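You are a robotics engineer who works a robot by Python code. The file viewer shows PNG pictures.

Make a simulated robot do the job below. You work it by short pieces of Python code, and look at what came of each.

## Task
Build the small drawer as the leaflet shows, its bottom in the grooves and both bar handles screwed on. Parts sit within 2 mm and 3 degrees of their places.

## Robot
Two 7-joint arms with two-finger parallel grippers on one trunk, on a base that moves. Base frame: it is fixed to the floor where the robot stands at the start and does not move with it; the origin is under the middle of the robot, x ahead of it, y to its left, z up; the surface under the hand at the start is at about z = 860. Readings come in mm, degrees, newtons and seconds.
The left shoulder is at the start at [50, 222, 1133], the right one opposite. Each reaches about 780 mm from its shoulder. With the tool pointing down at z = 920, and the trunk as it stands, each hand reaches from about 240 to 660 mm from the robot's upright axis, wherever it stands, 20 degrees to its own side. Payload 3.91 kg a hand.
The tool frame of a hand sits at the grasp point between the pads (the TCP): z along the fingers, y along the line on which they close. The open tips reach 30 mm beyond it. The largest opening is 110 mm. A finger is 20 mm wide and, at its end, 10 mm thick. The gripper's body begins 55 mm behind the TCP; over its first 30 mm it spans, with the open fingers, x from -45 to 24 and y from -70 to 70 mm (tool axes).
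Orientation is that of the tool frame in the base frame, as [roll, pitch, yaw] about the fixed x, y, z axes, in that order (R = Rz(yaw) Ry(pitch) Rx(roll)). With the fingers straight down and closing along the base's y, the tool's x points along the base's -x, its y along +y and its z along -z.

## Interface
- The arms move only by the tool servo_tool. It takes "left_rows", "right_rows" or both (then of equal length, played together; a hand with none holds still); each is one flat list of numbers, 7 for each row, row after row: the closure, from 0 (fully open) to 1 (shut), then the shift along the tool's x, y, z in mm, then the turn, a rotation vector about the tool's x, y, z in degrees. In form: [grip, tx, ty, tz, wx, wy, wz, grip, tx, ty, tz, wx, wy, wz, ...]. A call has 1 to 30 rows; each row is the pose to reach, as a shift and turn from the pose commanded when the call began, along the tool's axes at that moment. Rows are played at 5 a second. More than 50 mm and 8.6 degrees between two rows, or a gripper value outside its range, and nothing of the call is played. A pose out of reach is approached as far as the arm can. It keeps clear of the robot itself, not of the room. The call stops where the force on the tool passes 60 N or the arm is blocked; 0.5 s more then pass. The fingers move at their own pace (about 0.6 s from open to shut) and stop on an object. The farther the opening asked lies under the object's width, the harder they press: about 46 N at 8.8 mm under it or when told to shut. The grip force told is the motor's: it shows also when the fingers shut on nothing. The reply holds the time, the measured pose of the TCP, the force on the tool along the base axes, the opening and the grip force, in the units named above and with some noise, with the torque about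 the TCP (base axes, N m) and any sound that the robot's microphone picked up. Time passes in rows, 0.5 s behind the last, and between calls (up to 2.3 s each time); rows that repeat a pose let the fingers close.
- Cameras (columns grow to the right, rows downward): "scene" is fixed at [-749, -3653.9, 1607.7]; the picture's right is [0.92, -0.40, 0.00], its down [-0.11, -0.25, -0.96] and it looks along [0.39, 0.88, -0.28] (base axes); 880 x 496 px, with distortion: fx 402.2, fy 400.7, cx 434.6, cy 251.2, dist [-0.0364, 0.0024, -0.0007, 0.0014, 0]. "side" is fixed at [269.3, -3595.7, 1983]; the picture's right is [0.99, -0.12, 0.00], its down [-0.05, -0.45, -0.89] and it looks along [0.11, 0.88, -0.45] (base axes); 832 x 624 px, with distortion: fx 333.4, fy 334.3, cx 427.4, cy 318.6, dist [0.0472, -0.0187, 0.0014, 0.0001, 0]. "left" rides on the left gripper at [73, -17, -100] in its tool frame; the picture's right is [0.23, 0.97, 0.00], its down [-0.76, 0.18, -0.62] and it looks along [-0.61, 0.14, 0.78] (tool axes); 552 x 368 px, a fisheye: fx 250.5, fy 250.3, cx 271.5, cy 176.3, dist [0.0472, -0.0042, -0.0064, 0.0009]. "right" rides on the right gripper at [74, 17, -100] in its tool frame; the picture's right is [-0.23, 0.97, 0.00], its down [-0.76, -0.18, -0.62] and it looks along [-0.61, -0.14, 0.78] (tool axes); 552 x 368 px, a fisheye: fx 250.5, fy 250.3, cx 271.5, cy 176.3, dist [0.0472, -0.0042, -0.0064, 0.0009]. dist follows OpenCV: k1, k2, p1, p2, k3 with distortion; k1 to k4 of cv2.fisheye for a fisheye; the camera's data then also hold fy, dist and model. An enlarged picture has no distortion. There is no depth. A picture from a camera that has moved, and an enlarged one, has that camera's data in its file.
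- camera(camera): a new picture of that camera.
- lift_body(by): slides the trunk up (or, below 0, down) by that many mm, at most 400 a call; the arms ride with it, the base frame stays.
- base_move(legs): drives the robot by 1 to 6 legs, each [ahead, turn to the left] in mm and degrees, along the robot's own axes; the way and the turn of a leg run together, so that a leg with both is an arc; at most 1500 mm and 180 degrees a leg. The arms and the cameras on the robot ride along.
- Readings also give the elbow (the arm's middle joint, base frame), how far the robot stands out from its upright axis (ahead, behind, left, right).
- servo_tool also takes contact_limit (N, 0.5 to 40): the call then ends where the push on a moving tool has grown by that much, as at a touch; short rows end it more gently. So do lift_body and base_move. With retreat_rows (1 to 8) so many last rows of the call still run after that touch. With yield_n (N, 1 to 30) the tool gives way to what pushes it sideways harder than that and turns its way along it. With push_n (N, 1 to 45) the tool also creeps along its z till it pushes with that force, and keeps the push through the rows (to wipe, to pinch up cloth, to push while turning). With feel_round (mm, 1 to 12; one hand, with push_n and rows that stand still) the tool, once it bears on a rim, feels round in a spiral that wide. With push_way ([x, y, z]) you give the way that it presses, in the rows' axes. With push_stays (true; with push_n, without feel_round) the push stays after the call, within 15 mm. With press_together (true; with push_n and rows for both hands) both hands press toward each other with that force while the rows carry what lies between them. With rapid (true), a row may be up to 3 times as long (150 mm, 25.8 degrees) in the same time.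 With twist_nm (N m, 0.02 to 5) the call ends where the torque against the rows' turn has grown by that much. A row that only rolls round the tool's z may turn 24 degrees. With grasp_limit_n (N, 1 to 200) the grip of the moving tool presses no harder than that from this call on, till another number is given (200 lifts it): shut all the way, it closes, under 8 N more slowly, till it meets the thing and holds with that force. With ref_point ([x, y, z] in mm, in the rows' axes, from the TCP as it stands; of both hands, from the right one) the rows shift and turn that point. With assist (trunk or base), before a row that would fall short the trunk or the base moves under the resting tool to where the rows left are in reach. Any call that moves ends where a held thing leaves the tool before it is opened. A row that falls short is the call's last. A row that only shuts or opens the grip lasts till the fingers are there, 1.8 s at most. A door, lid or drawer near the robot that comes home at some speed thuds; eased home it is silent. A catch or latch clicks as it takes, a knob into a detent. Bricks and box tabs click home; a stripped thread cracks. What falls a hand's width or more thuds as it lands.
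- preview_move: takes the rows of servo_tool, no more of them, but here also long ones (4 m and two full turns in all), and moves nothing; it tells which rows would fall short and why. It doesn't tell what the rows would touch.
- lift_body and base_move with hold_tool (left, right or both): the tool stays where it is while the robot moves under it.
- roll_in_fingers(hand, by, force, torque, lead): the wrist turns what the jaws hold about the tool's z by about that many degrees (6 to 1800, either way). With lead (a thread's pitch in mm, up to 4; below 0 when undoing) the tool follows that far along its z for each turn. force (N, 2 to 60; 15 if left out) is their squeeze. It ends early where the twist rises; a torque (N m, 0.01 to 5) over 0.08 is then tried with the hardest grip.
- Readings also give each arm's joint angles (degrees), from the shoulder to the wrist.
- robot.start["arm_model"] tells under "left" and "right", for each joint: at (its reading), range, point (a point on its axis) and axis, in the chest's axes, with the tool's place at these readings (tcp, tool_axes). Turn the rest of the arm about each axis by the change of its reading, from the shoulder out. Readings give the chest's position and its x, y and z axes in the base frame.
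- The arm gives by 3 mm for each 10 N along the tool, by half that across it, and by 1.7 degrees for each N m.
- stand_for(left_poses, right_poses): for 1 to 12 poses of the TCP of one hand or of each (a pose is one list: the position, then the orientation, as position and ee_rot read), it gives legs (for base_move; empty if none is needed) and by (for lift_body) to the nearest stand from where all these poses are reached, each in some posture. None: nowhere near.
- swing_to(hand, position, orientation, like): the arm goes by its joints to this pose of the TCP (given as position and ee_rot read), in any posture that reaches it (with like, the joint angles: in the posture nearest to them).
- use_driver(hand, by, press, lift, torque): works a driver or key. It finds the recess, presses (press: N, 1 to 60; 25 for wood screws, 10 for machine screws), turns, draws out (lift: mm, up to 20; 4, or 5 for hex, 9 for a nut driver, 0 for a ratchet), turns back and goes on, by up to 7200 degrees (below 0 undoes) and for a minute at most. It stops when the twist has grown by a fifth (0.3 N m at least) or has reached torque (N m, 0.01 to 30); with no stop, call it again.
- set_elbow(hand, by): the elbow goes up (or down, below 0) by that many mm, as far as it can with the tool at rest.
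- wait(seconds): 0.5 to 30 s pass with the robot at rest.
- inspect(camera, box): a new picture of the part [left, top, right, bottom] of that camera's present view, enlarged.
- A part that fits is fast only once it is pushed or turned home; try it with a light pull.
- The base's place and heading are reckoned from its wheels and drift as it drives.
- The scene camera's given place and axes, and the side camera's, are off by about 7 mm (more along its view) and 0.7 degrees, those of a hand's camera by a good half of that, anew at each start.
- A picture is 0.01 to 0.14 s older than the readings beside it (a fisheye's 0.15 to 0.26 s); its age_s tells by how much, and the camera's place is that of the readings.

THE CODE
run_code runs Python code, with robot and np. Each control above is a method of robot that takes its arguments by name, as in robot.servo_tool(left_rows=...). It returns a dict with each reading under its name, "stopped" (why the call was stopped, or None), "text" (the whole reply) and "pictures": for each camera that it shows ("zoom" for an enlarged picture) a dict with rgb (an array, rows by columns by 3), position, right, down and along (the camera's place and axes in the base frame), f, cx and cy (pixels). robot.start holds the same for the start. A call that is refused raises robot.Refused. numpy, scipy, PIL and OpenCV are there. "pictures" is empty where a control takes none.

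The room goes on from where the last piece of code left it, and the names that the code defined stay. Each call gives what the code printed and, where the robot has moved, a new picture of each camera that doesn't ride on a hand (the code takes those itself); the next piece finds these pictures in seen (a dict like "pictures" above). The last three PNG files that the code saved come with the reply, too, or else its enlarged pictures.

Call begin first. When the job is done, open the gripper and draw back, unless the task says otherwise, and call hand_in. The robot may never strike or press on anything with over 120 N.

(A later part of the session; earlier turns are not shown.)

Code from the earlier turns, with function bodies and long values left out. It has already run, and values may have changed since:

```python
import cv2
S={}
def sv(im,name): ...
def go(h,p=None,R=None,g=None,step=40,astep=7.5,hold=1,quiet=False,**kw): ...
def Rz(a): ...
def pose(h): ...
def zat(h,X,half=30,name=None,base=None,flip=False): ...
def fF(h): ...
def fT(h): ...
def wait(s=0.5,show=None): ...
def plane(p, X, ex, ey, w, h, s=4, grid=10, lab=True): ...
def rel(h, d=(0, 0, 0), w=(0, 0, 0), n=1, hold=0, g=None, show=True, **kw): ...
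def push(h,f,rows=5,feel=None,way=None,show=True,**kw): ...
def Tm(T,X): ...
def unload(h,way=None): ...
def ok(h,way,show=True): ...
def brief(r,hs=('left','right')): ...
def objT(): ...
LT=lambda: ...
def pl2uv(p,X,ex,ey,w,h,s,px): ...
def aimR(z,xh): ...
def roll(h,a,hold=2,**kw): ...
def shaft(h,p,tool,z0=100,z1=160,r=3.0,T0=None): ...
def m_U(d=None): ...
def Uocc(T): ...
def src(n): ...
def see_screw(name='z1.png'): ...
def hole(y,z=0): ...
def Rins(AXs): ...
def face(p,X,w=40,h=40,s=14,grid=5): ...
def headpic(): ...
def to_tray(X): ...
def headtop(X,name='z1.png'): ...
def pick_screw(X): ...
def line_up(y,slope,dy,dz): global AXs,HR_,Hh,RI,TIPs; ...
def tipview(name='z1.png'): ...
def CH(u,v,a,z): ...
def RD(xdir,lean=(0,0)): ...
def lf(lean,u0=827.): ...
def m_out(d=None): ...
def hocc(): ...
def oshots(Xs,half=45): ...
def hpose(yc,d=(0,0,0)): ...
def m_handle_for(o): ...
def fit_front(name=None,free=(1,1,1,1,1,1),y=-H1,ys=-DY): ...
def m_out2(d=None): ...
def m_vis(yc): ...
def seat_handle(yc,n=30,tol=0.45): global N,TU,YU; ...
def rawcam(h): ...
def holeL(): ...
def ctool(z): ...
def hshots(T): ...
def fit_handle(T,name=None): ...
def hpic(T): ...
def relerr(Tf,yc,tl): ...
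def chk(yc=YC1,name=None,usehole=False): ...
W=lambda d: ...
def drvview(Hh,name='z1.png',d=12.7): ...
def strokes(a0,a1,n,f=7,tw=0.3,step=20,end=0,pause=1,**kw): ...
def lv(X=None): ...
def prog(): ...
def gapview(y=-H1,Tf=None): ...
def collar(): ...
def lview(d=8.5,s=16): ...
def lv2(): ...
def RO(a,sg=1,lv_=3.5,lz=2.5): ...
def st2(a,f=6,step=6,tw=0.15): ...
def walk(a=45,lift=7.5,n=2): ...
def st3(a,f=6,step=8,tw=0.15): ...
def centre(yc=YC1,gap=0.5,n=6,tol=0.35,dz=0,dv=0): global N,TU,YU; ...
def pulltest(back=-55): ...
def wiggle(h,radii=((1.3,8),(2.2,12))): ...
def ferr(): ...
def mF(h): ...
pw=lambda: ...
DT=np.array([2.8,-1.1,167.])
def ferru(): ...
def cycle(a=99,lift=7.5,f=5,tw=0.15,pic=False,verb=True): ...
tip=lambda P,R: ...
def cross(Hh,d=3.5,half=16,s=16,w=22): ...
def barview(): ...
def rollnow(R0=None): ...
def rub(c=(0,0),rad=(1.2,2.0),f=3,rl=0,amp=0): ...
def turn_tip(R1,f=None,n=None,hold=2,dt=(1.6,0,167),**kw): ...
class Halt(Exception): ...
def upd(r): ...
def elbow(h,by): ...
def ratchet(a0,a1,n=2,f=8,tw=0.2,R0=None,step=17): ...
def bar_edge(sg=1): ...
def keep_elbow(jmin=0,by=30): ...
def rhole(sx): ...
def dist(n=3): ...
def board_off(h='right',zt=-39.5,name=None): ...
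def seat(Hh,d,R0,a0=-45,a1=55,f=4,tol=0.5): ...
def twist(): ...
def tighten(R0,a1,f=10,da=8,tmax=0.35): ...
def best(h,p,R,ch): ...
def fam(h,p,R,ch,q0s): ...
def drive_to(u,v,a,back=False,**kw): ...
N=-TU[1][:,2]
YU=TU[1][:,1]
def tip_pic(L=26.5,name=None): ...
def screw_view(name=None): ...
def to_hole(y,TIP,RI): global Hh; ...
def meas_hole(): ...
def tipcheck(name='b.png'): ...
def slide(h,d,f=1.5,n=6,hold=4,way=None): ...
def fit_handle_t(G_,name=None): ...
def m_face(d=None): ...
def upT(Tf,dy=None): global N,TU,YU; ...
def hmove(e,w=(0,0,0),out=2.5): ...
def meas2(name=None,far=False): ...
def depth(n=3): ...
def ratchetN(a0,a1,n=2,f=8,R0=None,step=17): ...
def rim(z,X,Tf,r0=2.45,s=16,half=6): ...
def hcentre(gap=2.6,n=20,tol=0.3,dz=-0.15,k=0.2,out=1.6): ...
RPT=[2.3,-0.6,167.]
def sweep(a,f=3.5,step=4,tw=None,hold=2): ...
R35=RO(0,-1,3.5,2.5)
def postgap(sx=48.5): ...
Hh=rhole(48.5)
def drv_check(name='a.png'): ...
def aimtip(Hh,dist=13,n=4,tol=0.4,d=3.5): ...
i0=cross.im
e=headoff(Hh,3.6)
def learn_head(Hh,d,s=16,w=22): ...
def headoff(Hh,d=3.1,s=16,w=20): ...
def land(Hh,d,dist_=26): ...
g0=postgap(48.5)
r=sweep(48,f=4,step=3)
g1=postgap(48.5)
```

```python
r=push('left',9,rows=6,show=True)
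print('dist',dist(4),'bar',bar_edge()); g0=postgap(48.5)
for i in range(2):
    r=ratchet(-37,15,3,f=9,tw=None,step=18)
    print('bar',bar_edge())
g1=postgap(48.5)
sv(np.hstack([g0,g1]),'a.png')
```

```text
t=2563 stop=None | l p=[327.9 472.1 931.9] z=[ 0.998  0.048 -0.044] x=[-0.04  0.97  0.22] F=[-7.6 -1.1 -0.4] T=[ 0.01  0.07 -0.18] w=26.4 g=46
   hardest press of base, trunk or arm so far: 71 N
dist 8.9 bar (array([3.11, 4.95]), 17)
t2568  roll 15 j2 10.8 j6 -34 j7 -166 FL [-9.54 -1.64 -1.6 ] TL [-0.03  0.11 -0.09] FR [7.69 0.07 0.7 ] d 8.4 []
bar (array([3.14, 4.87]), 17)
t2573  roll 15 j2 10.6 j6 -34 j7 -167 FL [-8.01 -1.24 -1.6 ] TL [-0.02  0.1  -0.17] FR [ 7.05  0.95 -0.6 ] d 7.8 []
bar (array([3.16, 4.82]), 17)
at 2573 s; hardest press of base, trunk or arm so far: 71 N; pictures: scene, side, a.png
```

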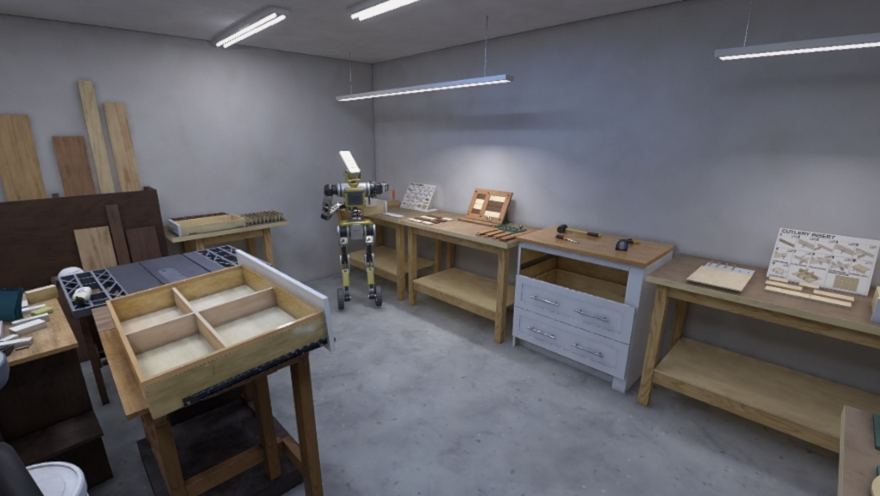

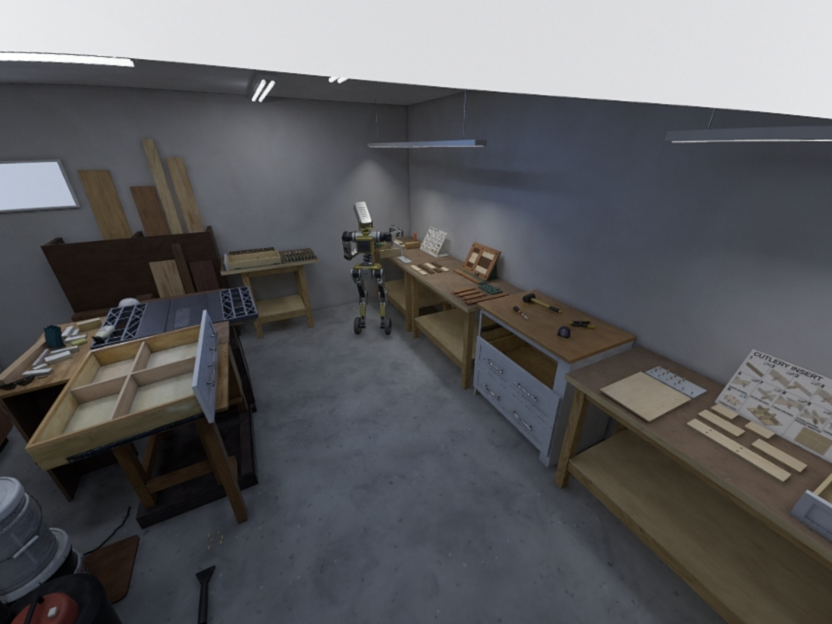

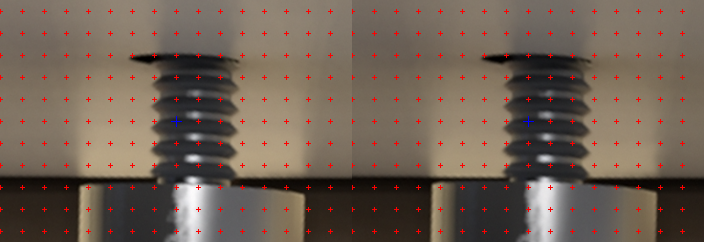

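```python
c=rollnow(R35); r=sweep(-37-c,f=9,step=10); brief(r,('left',))
print('roll',rollnow(R35),'dist',dist(6),'bar',bar_edge())
zl=zat('left',Hh-N*10,14); sv(zl['rgb'],'a.png')
sv(lview(),'b.png'); sv(postgap(48.5),'c.png')
```

```text
t=2575 stop=None | l p=[329.6 470.8 933.7] z=[ 0.998  0.052 -0.035] x=[-0.06  0.8  -0.6 ] F=[-8.1 -1.7  0.9] T=[-0.02 -0.08 -0.21] w=26.4 g=46
   hardest press of base, trunk or arm so far: 71 N
roll -36.80960922478035 dist 7.0 bar (array([3.14, 4.85]), 17)
at 2575 s; hardest press of base, trunk or arm so far: 71 N; pictures: scene, side, a.png, b.png, c.png
```

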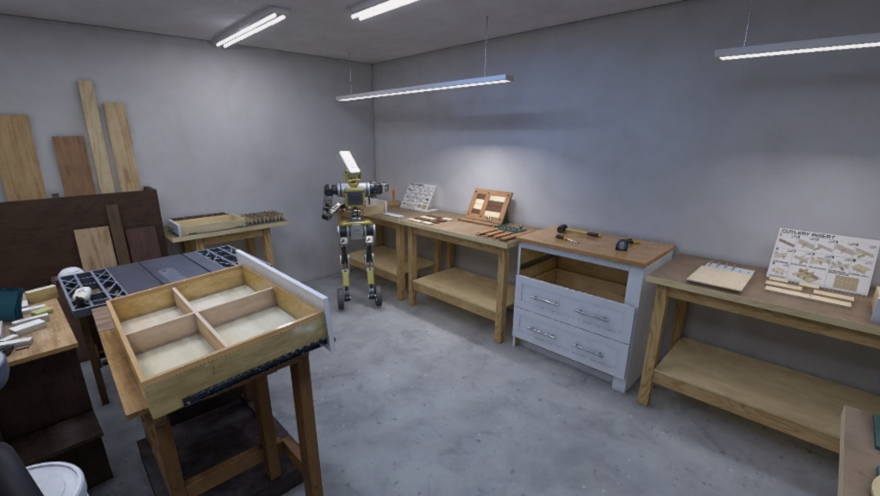

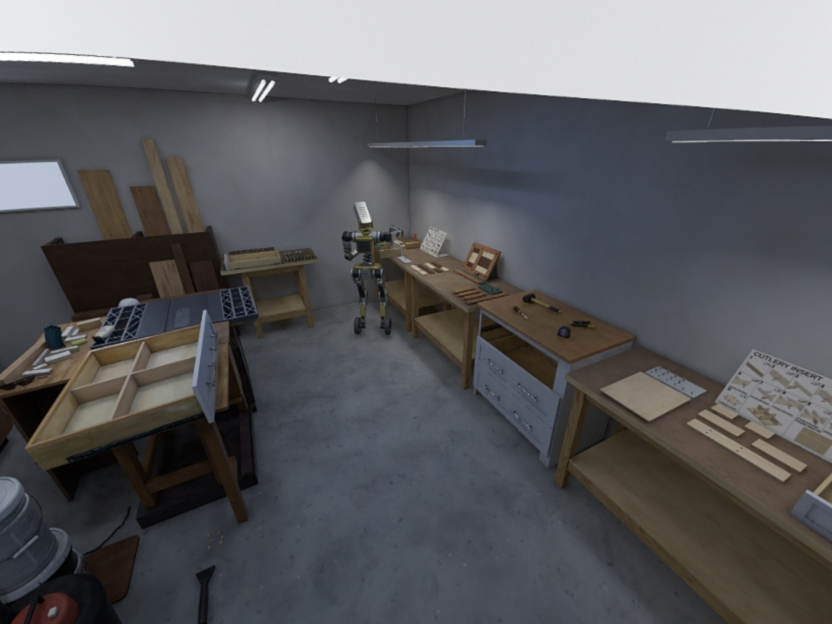

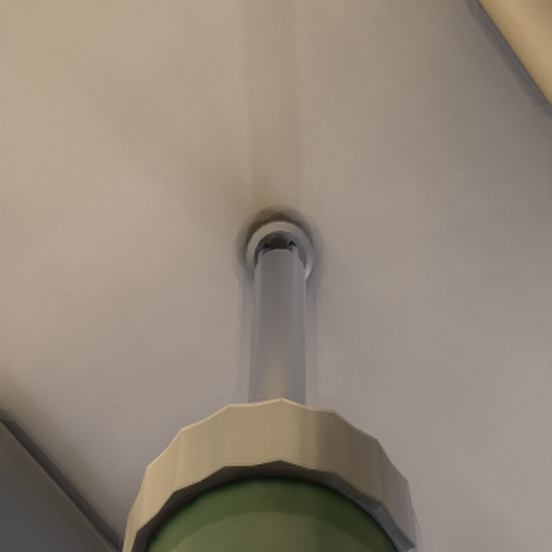

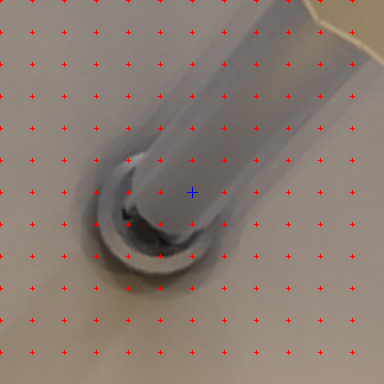

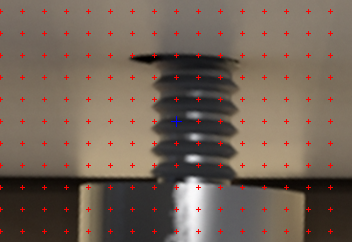

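```python
g0=postgap(48.5)
for i in range(4):
    r=ratchet(-37,16,3,f=11,tw=None,step=18)
    print('bar',bar_edge())
g1=postgap(48.5)
sv(np.hstack([g0,g1]),'a.png')
```

```text
t2580  roll 16 j2 10.6 j6 -35 j7 -168 FL [-11.1   -2.13  -1.3 ] TL [-0.01  0.21 -0.33] FR [ 9.96  1.06 -0.2 ] d 7.4 []
bar (array([3.16, 4.72]), 16)
t2585  roll 16 j2 11.0 j6 -34 j7 -165 FL [-10.9   -1.88  -2.  ] TL [ 0.    0.18 -0.21] FR [9.94 1.28 0.8 ] d 7.0 []
bar (array([3.09, 4.48]), 17)
t2590  roll 16 j2 10.8 j6 -34 j7 -167 FL [-11.01  -1.31  -1.6 ] TL [-0.02  0.18 -0.22] FR [9.82 1.53 0.3 ] d 8.2 []
bar (array([3.11, 4.24]), 17)
t2596  roll 16 j2 10.7 j6 -34 j7 -166 FL [-9.68 -1.16 -0.5 ] TL [-0.03  0.06 -0.18] FR [ 9.81  1.22 -0.2 ] d 7.6 []
bar (array([3.08, 4.03]), 16)
at 2596 s; hardest press of base, trunk or arm so far: 71 N; pictures: scene, side, a.png
```

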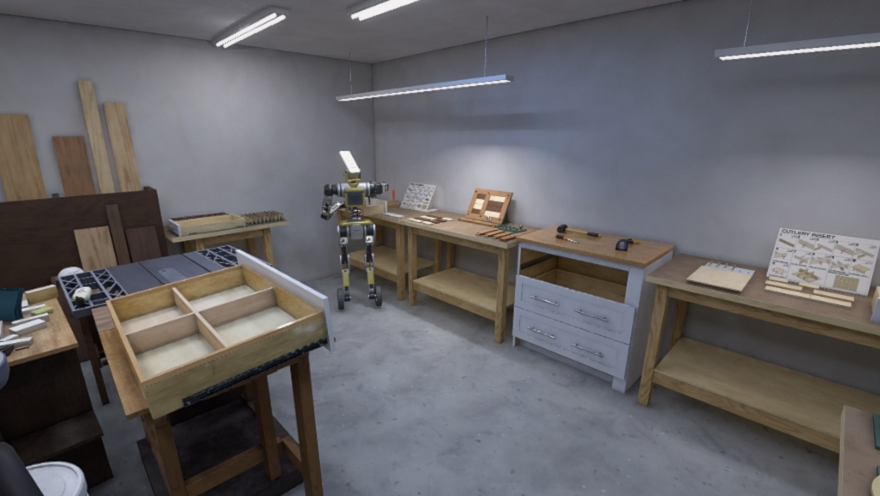

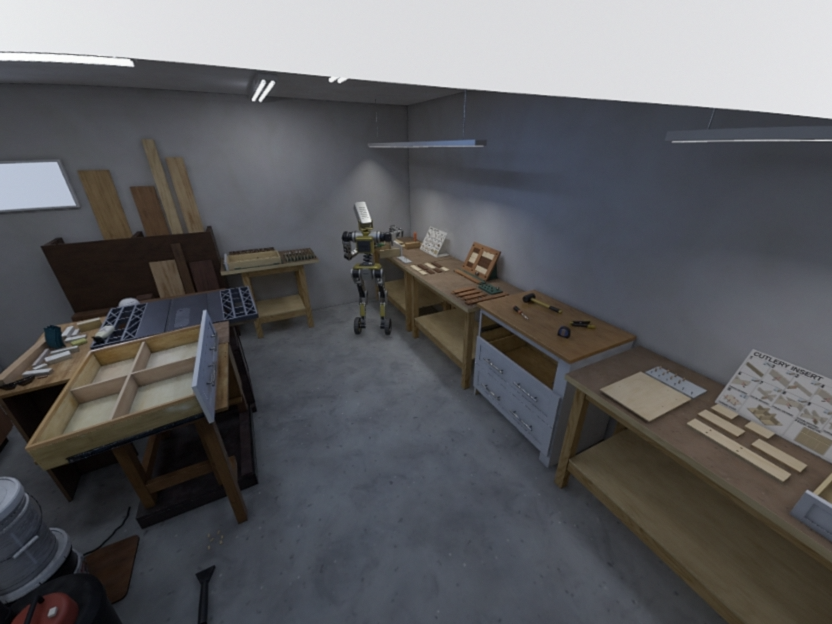

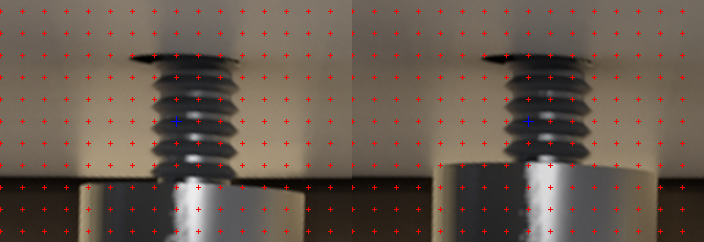

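```python
import time
t0=time.time(); prev_=4.03
for i in range(13):
    keep_elbow(2,20)
    r=ratchet(-37,16,3,f=10.5,tw=None,step=18)
    b=bar_edge(); print('bar',b)
    if b[0][1]<1.35 or r['stopped'] or b[0][1]>prev_+0.05: break
    prev_=b[0][1]
sv(postgap(48.5),'a.png'); sv(barview(),'b.png'); print(time.time()-t0)
```

```text
t2601  roll 16 j2 10.9 j6 -34 j7 -166 FL [-10.74  -2.9   -0.7 ] TL [ 0.01  0.15 -0.2 ] FR [10.22  1.18  0.1 ] d 6.6 []
bar (array([3.12, 3.73]), 16)
t2606  roll 16 j2 11.0 j6 -34 j7 -167 FL [-11.55  -2.5   -1.1 ] TL [-0.01  0.14 -0.2 ] FR [10.52  1.71  0.  ] d 7.6 []
bar (array([3.1 , 3.52]), 16)
t2611  roll 16 j2 10.9 j6 -34 j7 -167 FL [-9.52 -2.18 -1.9 ] TL [-0.04  0.14 -0.16] FR [10.62  0.82  0.  ] d 8.0 []
bar (array([3.26, 3.18]), 17)
t2616  roll 16 j2 11.2 j6 -34 j7 -166 FL [-9.48 -1.77 -0.9 ] TL [-0.02  0.26 -0.2 ] FR [8.95 0.89 1.1 ] d 6.3 []
bar (array([3.07, 3.05]), 16)
t2622  roll 16 j2 10.9 j6 -33 j7 -165 FL [-11.84  -2.71  -1.3 ] TL [-0.01  0.18 -0.15] FR [9.84 1.31 0.  ] d 6.8 []
bar (array([3.03, 2.84]), 17)
t2627  roll 16 j2 11.0 j6 -34 j7 -167 FL [-10.58  -1.58  -0.8 ] TL [-0.02  0.13 -0.14] FR [ 9.59  1.51 -0.5 ] d 8.1 []
bar (array([2.7 , 2.61]), 16)
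t2632  roll 16 j2 10.7 j6 -34 j7 -166 FL [-10.21  -0.86  -2.3 ] TL [-0.04  0.18 -0.16] FR [10.54  1.48  0.1 ] d 7.4 []
bar (array([2.42, 2.36]), 16)
t2637  roll 16 j2 10.9 j6 -34 j7 -166 FL [-10.58  -1.58  -1.7 ] TL [-0.03  0.17 -0.18] FR [10.08  0.8   0.3 ] d 6.8 []
bar (array([2.31, 2.12]), 16)
t2642  roll 16 j2 10.7 j6 -34 j7 -167 FL [-10.51  -1.39  -0.6 ] TL [-0.02  0.09 -0.16] FR [ 9.48  0.91 -0.1 ] d 7.2 []
bar (array([2.37, 1.71]), 17)
t2647  roll 16 j2 10.7 j6 -34 j7 -167 FL [-12.21  -2.26  -1.4 ] TL [-0.03  0.19 -0.2 ] FR [10.36  0.7  -0.6 ] d 8.2 []
bar (array([1.81, 1.66]), 16)
t2652  roll 16 j2 10.6 j6 -34 j7 -167 FL [-8.77 -1.28 -0.4 ] TL [-0.01  0.08 -0.15] FR [ 9.76  1.66 -1.  ] d 6.9 []
bar (array([1.57, 1.41]), 16)
t2658  roll 16 j2 10.5 j6 -34 j7 -168 FL [-11.59  -2.59   0.4 ] TL [ 0.02  0.02 -0.21] FR [9.09 1.59 0.8 ] d 7.6 []
bar (array([1.37, 1.15]), 16)
342.5874664783478
at 2658 s; hardest press of base, trunk or arm so far: 71 N; pictures: scene, side, a.png, b.png
```

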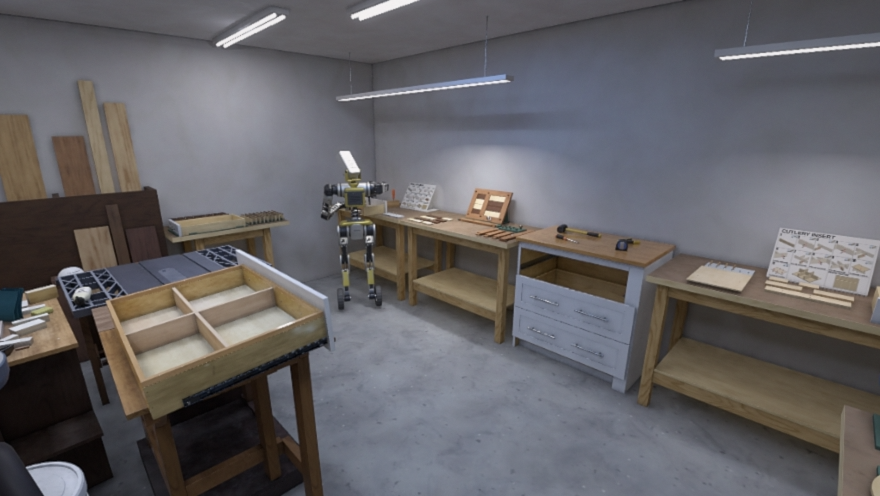

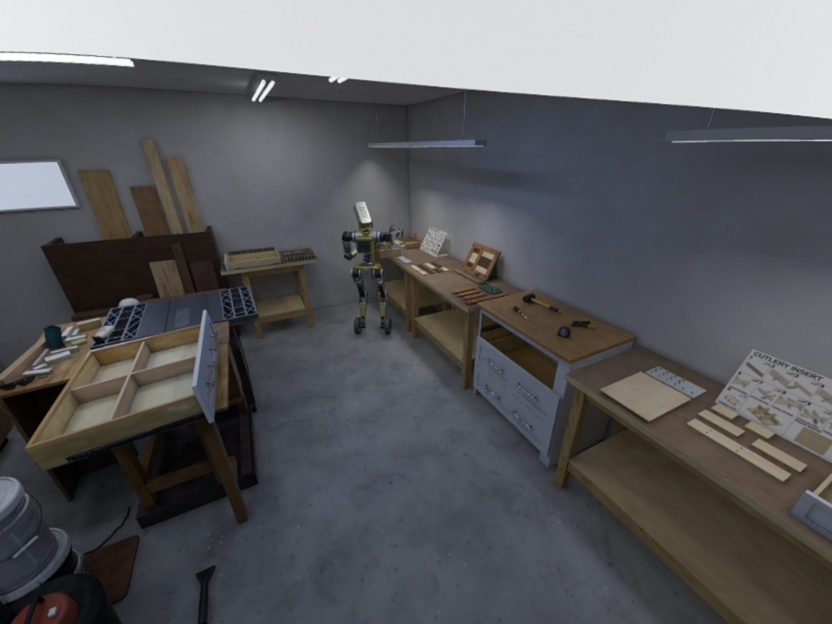

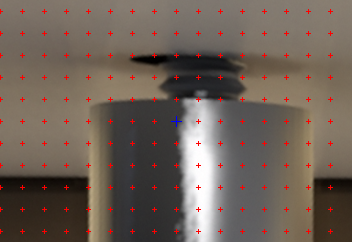

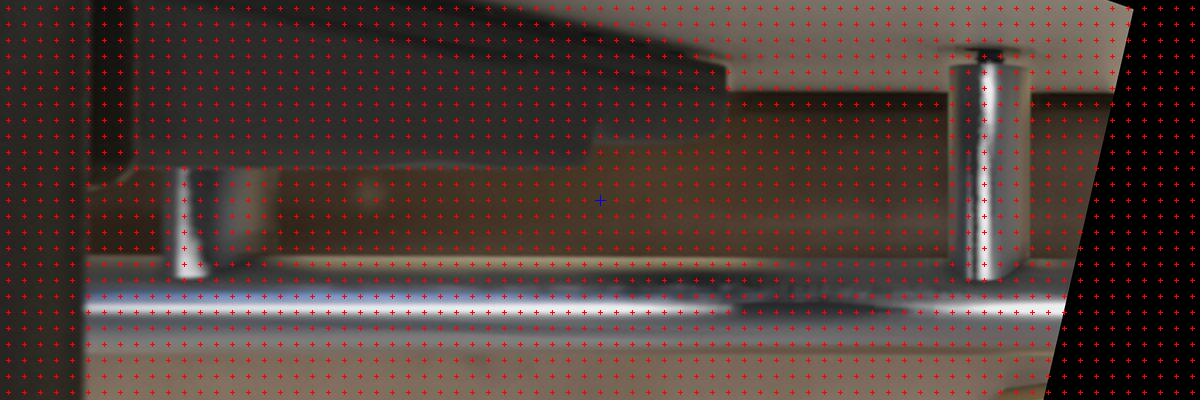

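```python
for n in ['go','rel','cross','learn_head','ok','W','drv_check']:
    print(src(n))
c=rollnow(R35); r=sweep(-20-c,f=4,step=10)
unload('left',way=N)
rel('left',W((-12,0,0)),n=4,hold=1); rel('left',W((-25,0,0)),n=2,hold=2)
Hh=rhole(-48); print(Hh)
R0i=RD((0,0,-1),(0,-0.015))
print(pose('left'))
```

```text
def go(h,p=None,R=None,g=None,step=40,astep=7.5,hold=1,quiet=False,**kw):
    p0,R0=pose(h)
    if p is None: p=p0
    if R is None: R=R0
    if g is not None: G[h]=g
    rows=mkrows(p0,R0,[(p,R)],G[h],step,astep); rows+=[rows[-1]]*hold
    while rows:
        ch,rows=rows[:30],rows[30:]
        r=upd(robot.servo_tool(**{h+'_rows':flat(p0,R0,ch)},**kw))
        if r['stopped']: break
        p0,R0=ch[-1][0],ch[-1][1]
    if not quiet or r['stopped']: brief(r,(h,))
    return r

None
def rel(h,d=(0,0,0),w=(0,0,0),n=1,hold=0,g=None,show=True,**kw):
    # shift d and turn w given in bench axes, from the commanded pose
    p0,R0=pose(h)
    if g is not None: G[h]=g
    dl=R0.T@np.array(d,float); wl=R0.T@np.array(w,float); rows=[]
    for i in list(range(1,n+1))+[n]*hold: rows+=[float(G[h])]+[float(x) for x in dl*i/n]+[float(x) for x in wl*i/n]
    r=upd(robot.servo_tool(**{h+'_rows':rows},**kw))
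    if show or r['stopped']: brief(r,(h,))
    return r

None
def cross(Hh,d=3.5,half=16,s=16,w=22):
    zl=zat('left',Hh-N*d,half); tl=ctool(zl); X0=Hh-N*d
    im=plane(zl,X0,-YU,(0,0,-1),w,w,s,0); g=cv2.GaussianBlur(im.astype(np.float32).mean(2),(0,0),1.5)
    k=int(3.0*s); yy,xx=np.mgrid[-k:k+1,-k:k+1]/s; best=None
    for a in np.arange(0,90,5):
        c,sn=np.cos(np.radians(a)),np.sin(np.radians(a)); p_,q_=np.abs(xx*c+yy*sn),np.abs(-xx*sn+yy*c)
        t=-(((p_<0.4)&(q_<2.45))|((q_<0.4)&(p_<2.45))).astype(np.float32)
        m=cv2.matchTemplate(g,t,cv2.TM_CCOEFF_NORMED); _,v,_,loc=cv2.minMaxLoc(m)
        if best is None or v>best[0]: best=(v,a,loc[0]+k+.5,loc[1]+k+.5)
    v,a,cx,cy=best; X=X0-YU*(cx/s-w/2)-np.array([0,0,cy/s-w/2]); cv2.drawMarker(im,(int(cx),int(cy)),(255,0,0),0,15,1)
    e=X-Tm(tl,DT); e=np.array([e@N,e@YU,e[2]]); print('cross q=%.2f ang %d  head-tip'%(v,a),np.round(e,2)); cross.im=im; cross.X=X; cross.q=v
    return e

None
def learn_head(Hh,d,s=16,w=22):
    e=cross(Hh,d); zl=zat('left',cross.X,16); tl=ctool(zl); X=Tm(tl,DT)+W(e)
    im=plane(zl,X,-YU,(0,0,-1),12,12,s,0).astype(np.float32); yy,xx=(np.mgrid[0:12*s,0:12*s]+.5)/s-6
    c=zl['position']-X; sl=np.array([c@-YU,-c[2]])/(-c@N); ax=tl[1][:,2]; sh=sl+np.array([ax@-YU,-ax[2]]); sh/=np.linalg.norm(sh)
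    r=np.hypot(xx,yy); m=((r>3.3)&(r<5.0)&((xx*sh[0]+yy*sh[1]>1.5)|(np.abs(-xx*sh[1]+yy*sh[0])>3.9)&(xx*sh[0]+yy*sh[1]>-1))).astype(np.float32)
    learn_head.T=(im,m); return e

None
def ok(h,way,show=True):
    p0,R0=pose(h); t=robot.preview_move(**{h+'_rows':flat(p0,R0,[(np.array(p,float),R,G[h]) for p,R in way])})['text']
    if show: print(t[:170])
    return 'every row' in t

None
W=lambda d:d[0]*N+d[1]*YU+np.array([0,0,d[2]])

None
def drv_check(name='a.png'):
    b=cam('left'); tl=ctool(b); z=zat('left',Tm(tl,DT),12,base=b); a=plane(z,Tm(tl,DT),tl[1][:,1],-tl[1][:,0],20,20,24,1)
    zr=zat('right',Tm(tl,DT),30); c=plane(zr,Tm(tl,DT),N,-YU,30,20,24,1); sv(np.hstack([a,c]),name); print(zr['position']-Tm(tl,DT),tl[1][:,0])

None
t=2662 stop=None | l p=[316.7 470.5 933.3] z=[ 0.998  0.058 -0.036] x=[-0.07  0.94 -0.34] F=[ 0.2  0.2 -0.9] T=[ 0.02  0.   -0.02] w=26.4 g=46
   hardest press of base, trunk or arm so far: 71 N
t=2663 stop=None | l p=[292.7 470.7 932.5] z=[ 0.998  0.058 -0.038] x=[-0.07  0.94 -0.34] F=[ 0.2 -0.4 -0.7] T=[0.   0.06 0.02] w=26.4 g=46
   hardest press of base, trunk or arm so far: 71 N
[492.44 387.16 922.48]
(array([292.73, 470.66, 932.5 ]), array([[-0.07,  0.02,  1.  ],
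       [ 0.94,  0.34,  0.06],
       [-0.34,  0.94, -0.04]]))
at 2663 s; hardest press of base, trunk or arm so far: 71 N; pictures: scene, side
```

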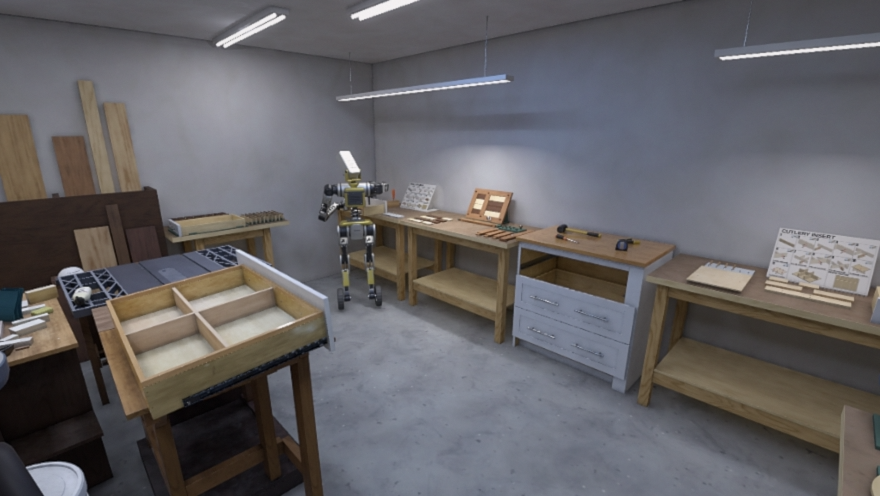

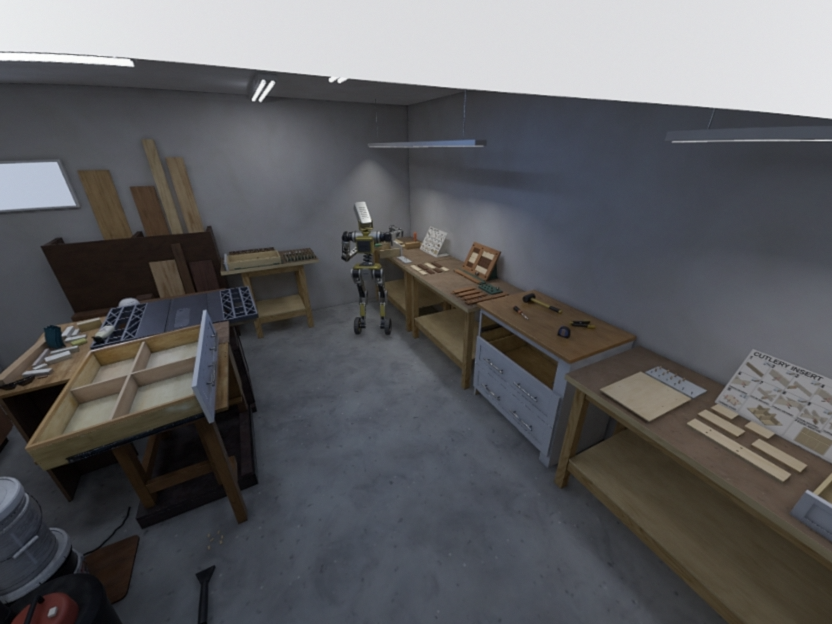

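```python
R1=R0i@Rz(20); p1=tip(Hh-N*33,R1)
pm=tip(Hh-N*33+YU*30,R0i@Rz(68))
if ok('left',[(pm,R0i@Rz(68)),(p1,R1)]):
    go('left',pm,R0i@Rz(68),step=25,hold=0); go('left',p1,R1,hold=2)
    print(S['left_joint angles'])
    e=cross(Hh,5); sv(cross.im,'b.png')
    land(Hh,5.0)
```

```text
every row is in reach
t=2664 stop=None | l p=[291.9 418.8 926.3] z=[ 1.    -0.018 -0.005] x=[ 0.01  0.93 -0.37] F=[-0.6  1.  -1.5] T=[-0.04  0.05  0.02] w=26.4 g=46
   hardest press of base, trunk or arm so far: 71 N
t=2666 stop=None | l p=[292.9 390.8 928.1] z=[ 1.    -0.013 -0.016] x=[-0.01  0.34 -0.94] F=[ 1.   0.4 -0.6] T=[ 0.04  0.04 -0.03] w=26.4 g=46
   hardest press of base, trunk or arm so far: 71 N
[12.2, 13.3, -28.3, 103.3, 80.9, -35.8, -77.9]
cross q=0.93 ang 30  head-tip [27.8  -1.77  0.98]
cross q=0.93 ang 30  head-tip [27.8  -1.77  0.98]
cross q=0.93 ang 30  head-tip [27.83 -0.41  1.22]
cross q=0.93 ang 30  head-tip [23.62 -0.43 -0.53]
cross q=0.93 ang 30  head-tip [23.62 -0.43 -0.53]
  head-tip at contact [-0.88  0.06] q 1.00
  head-tip at contact [-0.62  1.  ] q 0.99
  head-tip at contact [-0.62  1.19] q 0.99
  head-tip at contact [-0.62  1.12] q 0.99
  head-tip at contact [-0.5   1.12] q 0.99
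dist 9.0
at 2679 s; hardest press of base, trunk or arm so far: 71 N; pictures: scene, side, b.png, a.png
```

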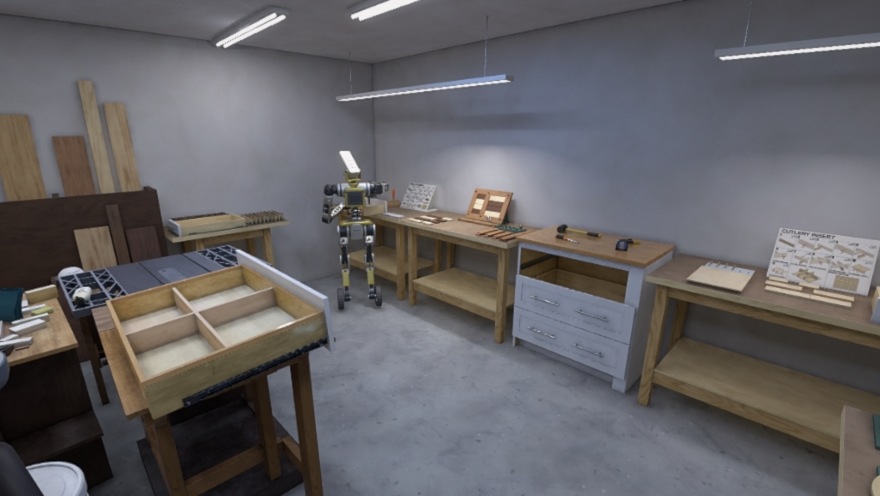

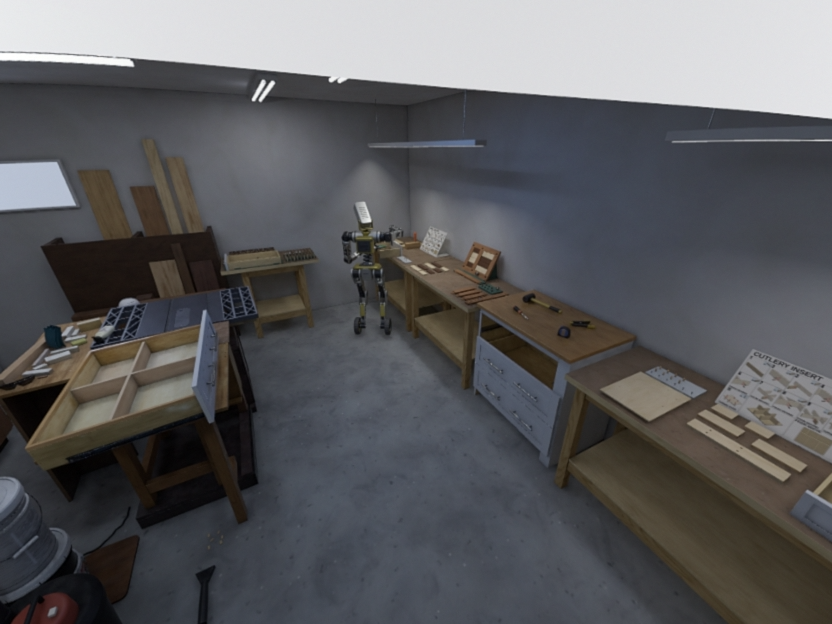

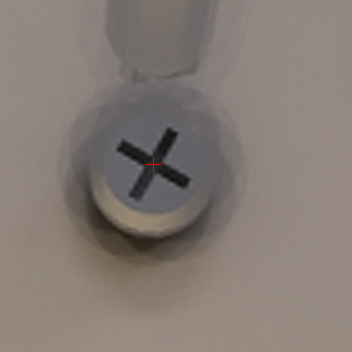

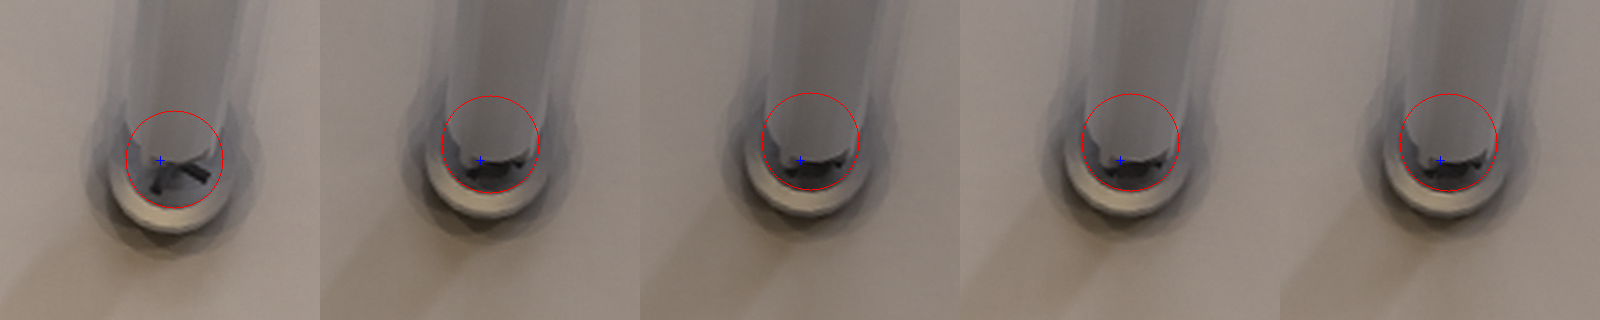

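```python
wait(1.0); print(pose('left')); print(fF('left'),fT('left'),fF('right'))
print('tip by tool',Tm(pose('left'),DT),'hole',rhole(-48), 'bar',bar_edge())
zl=zat('left',Hh-N*10,20); sv(zl['rgb'],'a.png')
```

```text
(array([325.8 , 386.37, 934.4 ]), array([[-0.02,  0.01,  1.  ],
       [ 0.34,  0.94, -0.  ],
       [-0.94,  0.34, -0.02]]))
[-1.82  4.07 -2.3 ] [0.02 0.31 0.43] [ 1.96 -0.18  0.8 ]
tip by tool [492.68 386.09 927.53] hole [492.26 387.13 922.48] bar (array([2.9 , 1.18]), 17)
at 2680 s; hardest press of base, trunk or arm so far: 71 N; pictures: scene, side, a.png
```

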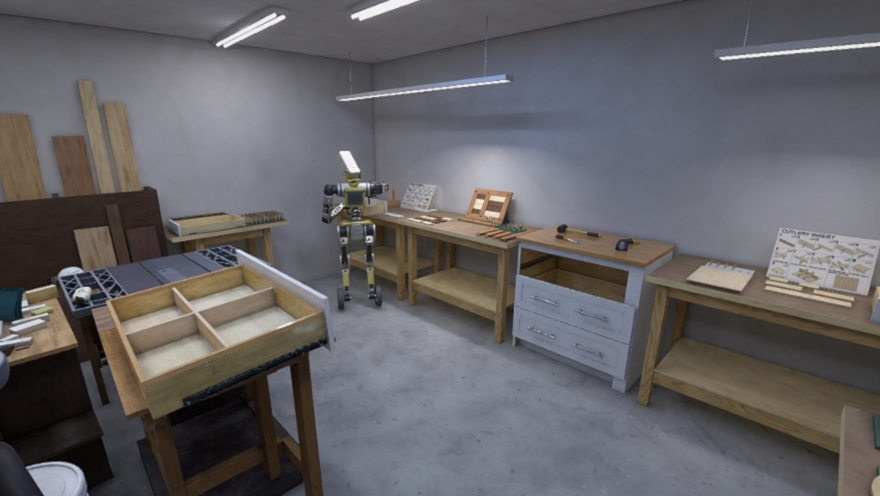

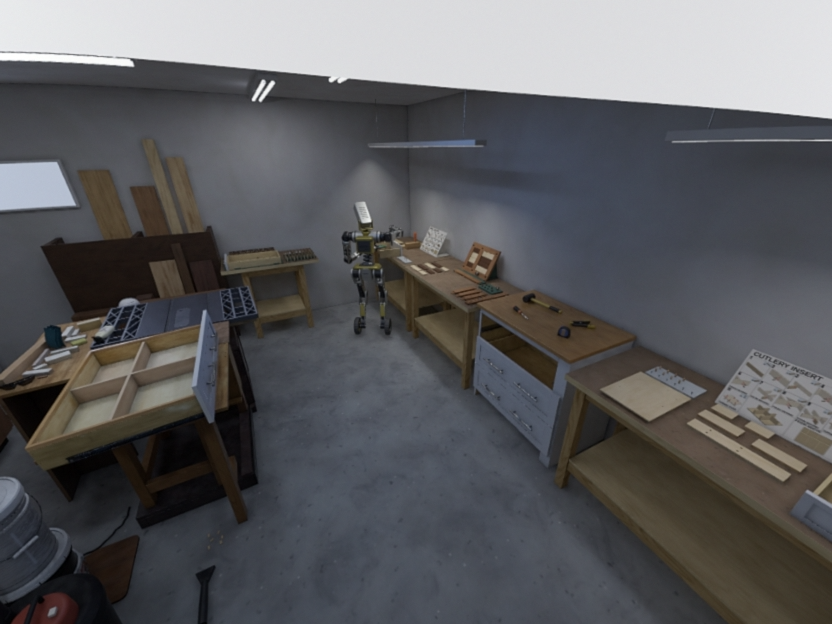

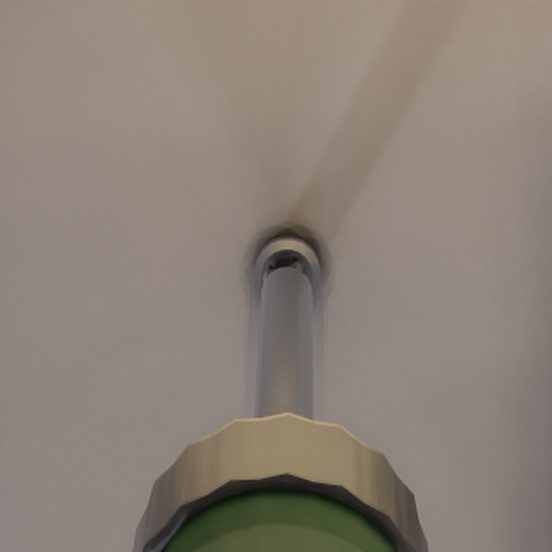

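```python
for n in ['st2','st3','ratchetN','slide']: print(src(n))
def relax(f=6,n=3):
    for i in range(n):
        T=fT('left'); R0=pose('left')[1]; z=R0[:,2]
        Fl=np.cross(T,z)/0.167   # lateral force at the tip from the torque
        print('  lat',np.round(Fl,1),fF('left'))
        if np.linalg.norm(Fl)<0.7: break
        d=R0.T@(Fl*0.9); d[2]=0; rows=[]
        for k in (0.5,1,1,1,1): rows+=[1.]+[float(x) for x in d*k]+[0,0,0]
        upd(robot.servo_tool(left_rows=rows,push_n=f,push_way=pw()))
relax(5)
print(pose('left'),fF('left'),fT('left'),dist(4),bar_edge())
```

```text
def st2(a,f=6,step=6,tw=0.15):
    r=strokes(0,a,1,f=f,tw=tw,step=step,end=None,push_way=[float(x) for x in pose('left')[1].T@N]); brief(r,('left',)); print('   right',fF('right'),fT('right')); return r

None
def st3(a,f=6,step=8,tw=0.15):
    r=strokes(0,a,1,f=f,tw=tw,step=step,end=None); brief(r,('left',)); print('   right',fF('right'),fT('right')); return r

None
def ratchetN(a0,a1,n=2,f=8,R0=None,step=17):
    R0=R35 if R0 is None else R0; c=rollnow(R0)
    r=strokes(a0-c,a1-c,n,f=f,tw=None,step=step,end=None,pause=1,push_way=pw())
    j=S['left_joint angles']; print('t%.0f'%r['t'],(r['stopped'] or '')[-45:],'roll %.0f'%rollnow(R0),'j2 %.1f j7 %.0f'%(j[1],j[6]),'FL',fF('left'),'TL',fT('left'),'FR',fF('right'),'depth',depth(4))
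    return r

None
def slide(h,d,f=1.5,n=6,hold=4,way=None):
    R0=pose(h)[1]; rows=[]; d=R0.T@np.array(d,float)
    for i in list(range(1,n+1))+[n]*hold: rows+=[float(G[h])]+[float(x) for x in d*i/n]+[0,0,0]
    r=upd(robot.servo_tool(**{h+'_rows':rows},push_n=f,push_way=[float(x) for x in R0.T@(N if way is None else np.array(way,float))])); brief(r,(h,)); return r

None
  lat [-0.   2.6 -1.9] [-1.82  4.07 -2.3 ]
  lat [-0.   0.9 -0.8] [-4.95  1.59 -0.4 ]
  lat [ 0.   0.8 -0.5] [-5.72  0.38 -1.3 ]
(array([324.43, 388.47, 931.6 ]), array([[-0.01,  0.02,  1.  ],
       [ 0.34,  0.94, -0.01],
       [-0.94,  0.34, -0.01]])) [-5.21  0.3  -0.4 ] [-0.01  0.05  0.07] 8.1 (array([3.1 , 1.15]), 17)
at 2684 s; hardest press of base, trunk or arm so far: 71 N; pictures: scene, side, 5143_zoom.png
```

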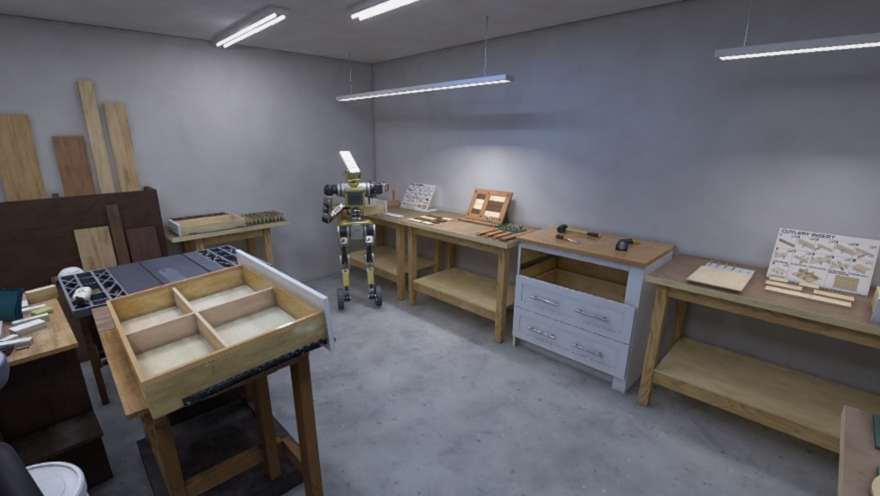

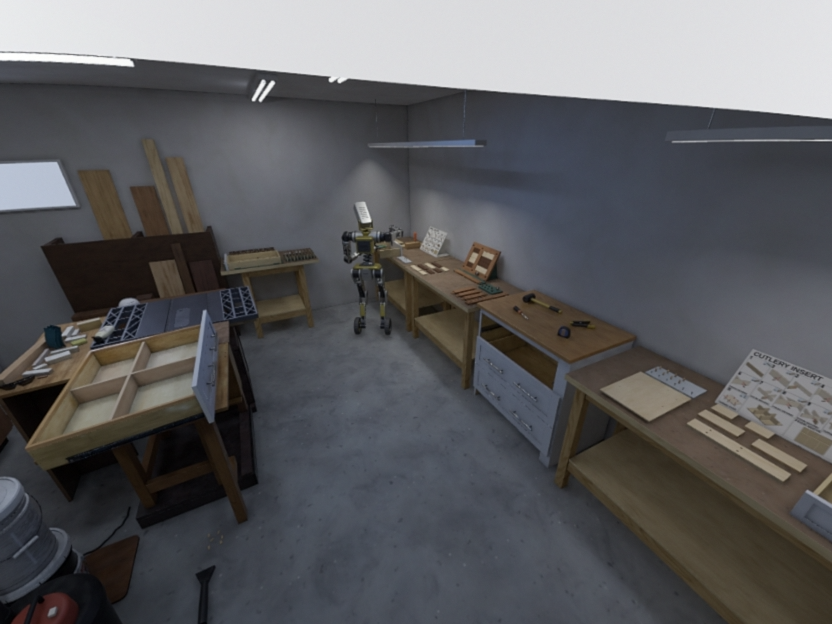

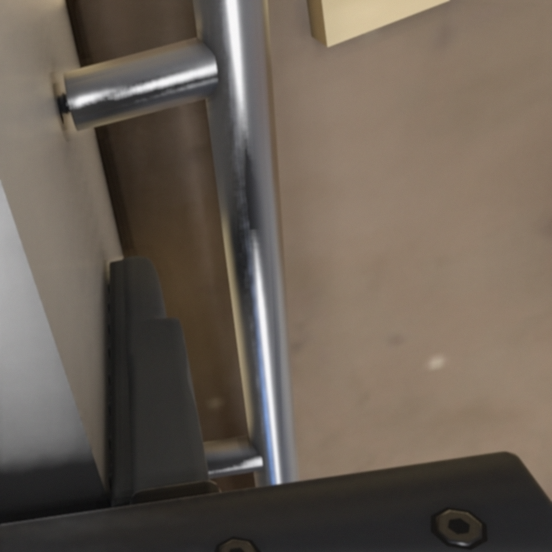

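```python
R35=R0i
def rat2(a0,a1,n,f=10.5,step=23,ref=True):
    c=rollnow(R35); kw={'ref_point':RPT} if ref else {}
    r=strokes(a0-c,a1-c,n,f=f,tw=None,step=step,end=None,pause=1,**kw)
    j=S['left_joint angles']; print('t%.0f'%r['t'],(r['stopped'] or '')[-45:],'roll %.0f'%rollnow(R35),'j2 %.1f j6 %.0f j7 %.0f'%(j[1],j[5],j[6]),'FL',fF('left'),'TL',fT('left'),'FR',fF('right'),[x for x in r['text'].split('\n') if 'sound' in x or 'hear' in x])
    return r
try:
    r=rat2(-25,64,3); REF=True
except robot.Refused as e:
    print(e); REF=False; r=rat2(-25,64,3,ref=False)
print(bar_edge(),dist(3))
r=rat2(-25,64,3,ref=REF); print(bar_edge(),dist(3))
```

```text
t2690  roll 64 j2 16.5 j6 -24 j7 -116 FL [-11.18  -0.61  -0.7 ] TL [ 0.    0.06 -0.03] FR [8.85 0.93 0.  ] []
(array([3.17, 1.18]), 18) 8.4
t2697  roll 64 j2 18.5 j6 -21 j7 -115 FL [-11.15  -0.52  -0.6 ] TL [0.   0.06 0.08] FR [7.89 1.81 0.3 ] []
(array([2.8 , 1.18]), 17) 9.5
at 2697 s; hardest press of base, trunk or arm so far: 71 N; pictures: scene, side, 5147_zoom.png, 5156_zoom.png
```

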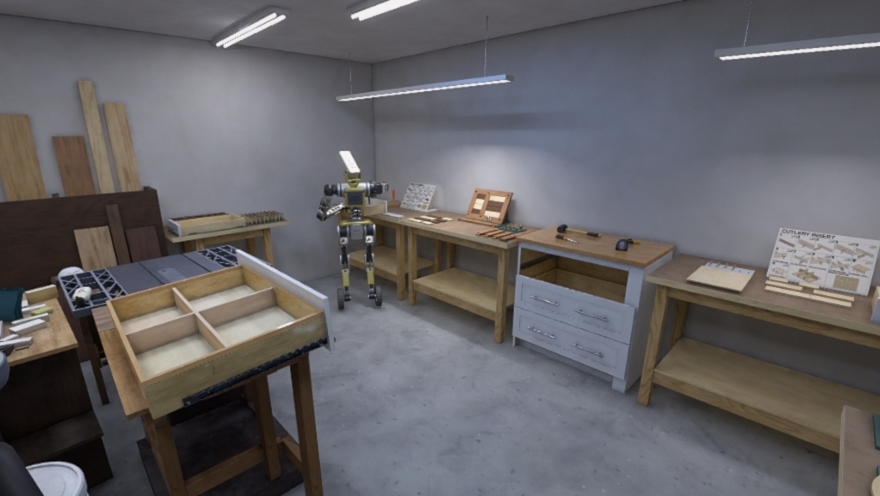

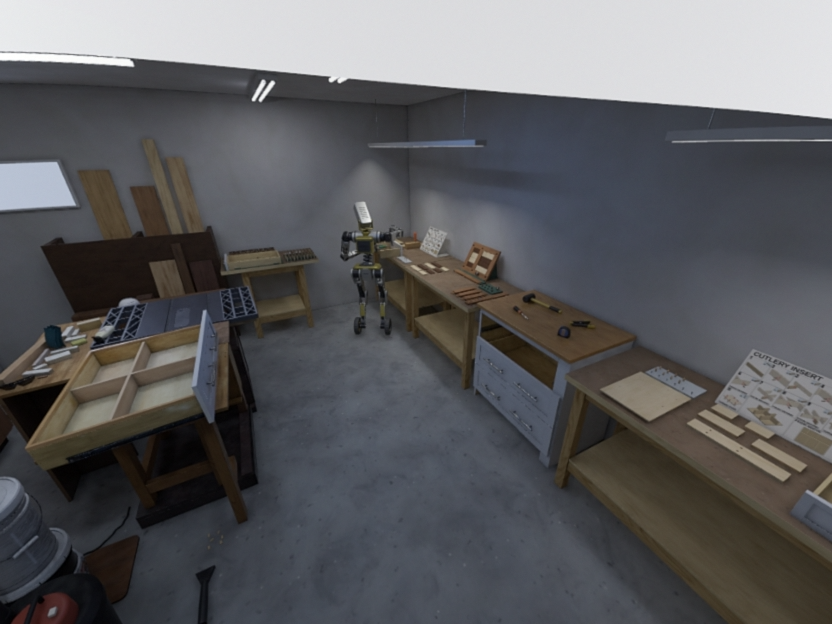

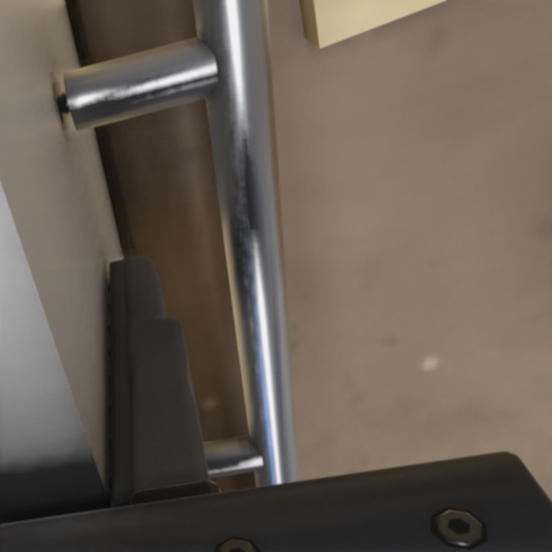

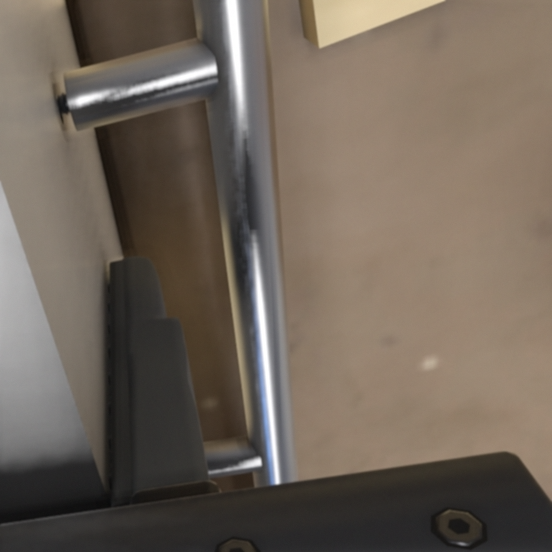

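```python
prev_=2.8
for i in range(8):
    r=rat2(-25,64,3,ref=REF); b=bar_edge(); print(b)
    if b[0][0]<0.55 or r['stopped'] or b[0][0]>prev_+0.1: break
    prev_=b[0][0]
sv(postgap(48.5),'a.png'); sv(barview(),'b.png')
```

```text
t2703  roll 64 j2 19.5 j6 -20 j7 -116 FL [-10.53   0.    -0.3 ] TL [-0.04 -0.01  0.04] FR [8.84 0.61 0.4 ] []
(array([2.38, 1.16]), 17)
t2710  roll 64 j2 21.1 j6 -17 j7 -114 FL [-10.57   1.08  -0.9 ] TL [-0.01 -0.04  0.07] FR [9.11 1.05 0.6 ] []
(array([2.  , 1.11]), 15)
t2717  roll 64 j2 21.6 j6 -17 j7 -115 FL [-9.99  0.34 -0.1 ] TL [-0.02  0.01  0.05] FR [8.94 1.75 0.2 ] []
(array([1.45, 0.93]), 17)
t2724  roll 64 j2 22.0 j6 -17 j7 -114 FL [-9.54  0.39  0.4 ] TL [0.02 0.06 0.  ] FR [ 8.38  1.1  -0.5 ] []
(array([1.01, 0.33]), 16)
t2731  roll 64 j2 21.7 j6 -17 j7 -115 FL [-9.94  1.06 -1.  ] TL [-0.03  0.06  0.02] FR [8.21 0.63 0.8 ] []
(array([ 0.49, -0.14]), 16)
at 2731 s; hardest press of base, trunk or arm so far: 71 N; pictures: scene, side, a.png, b.png
```

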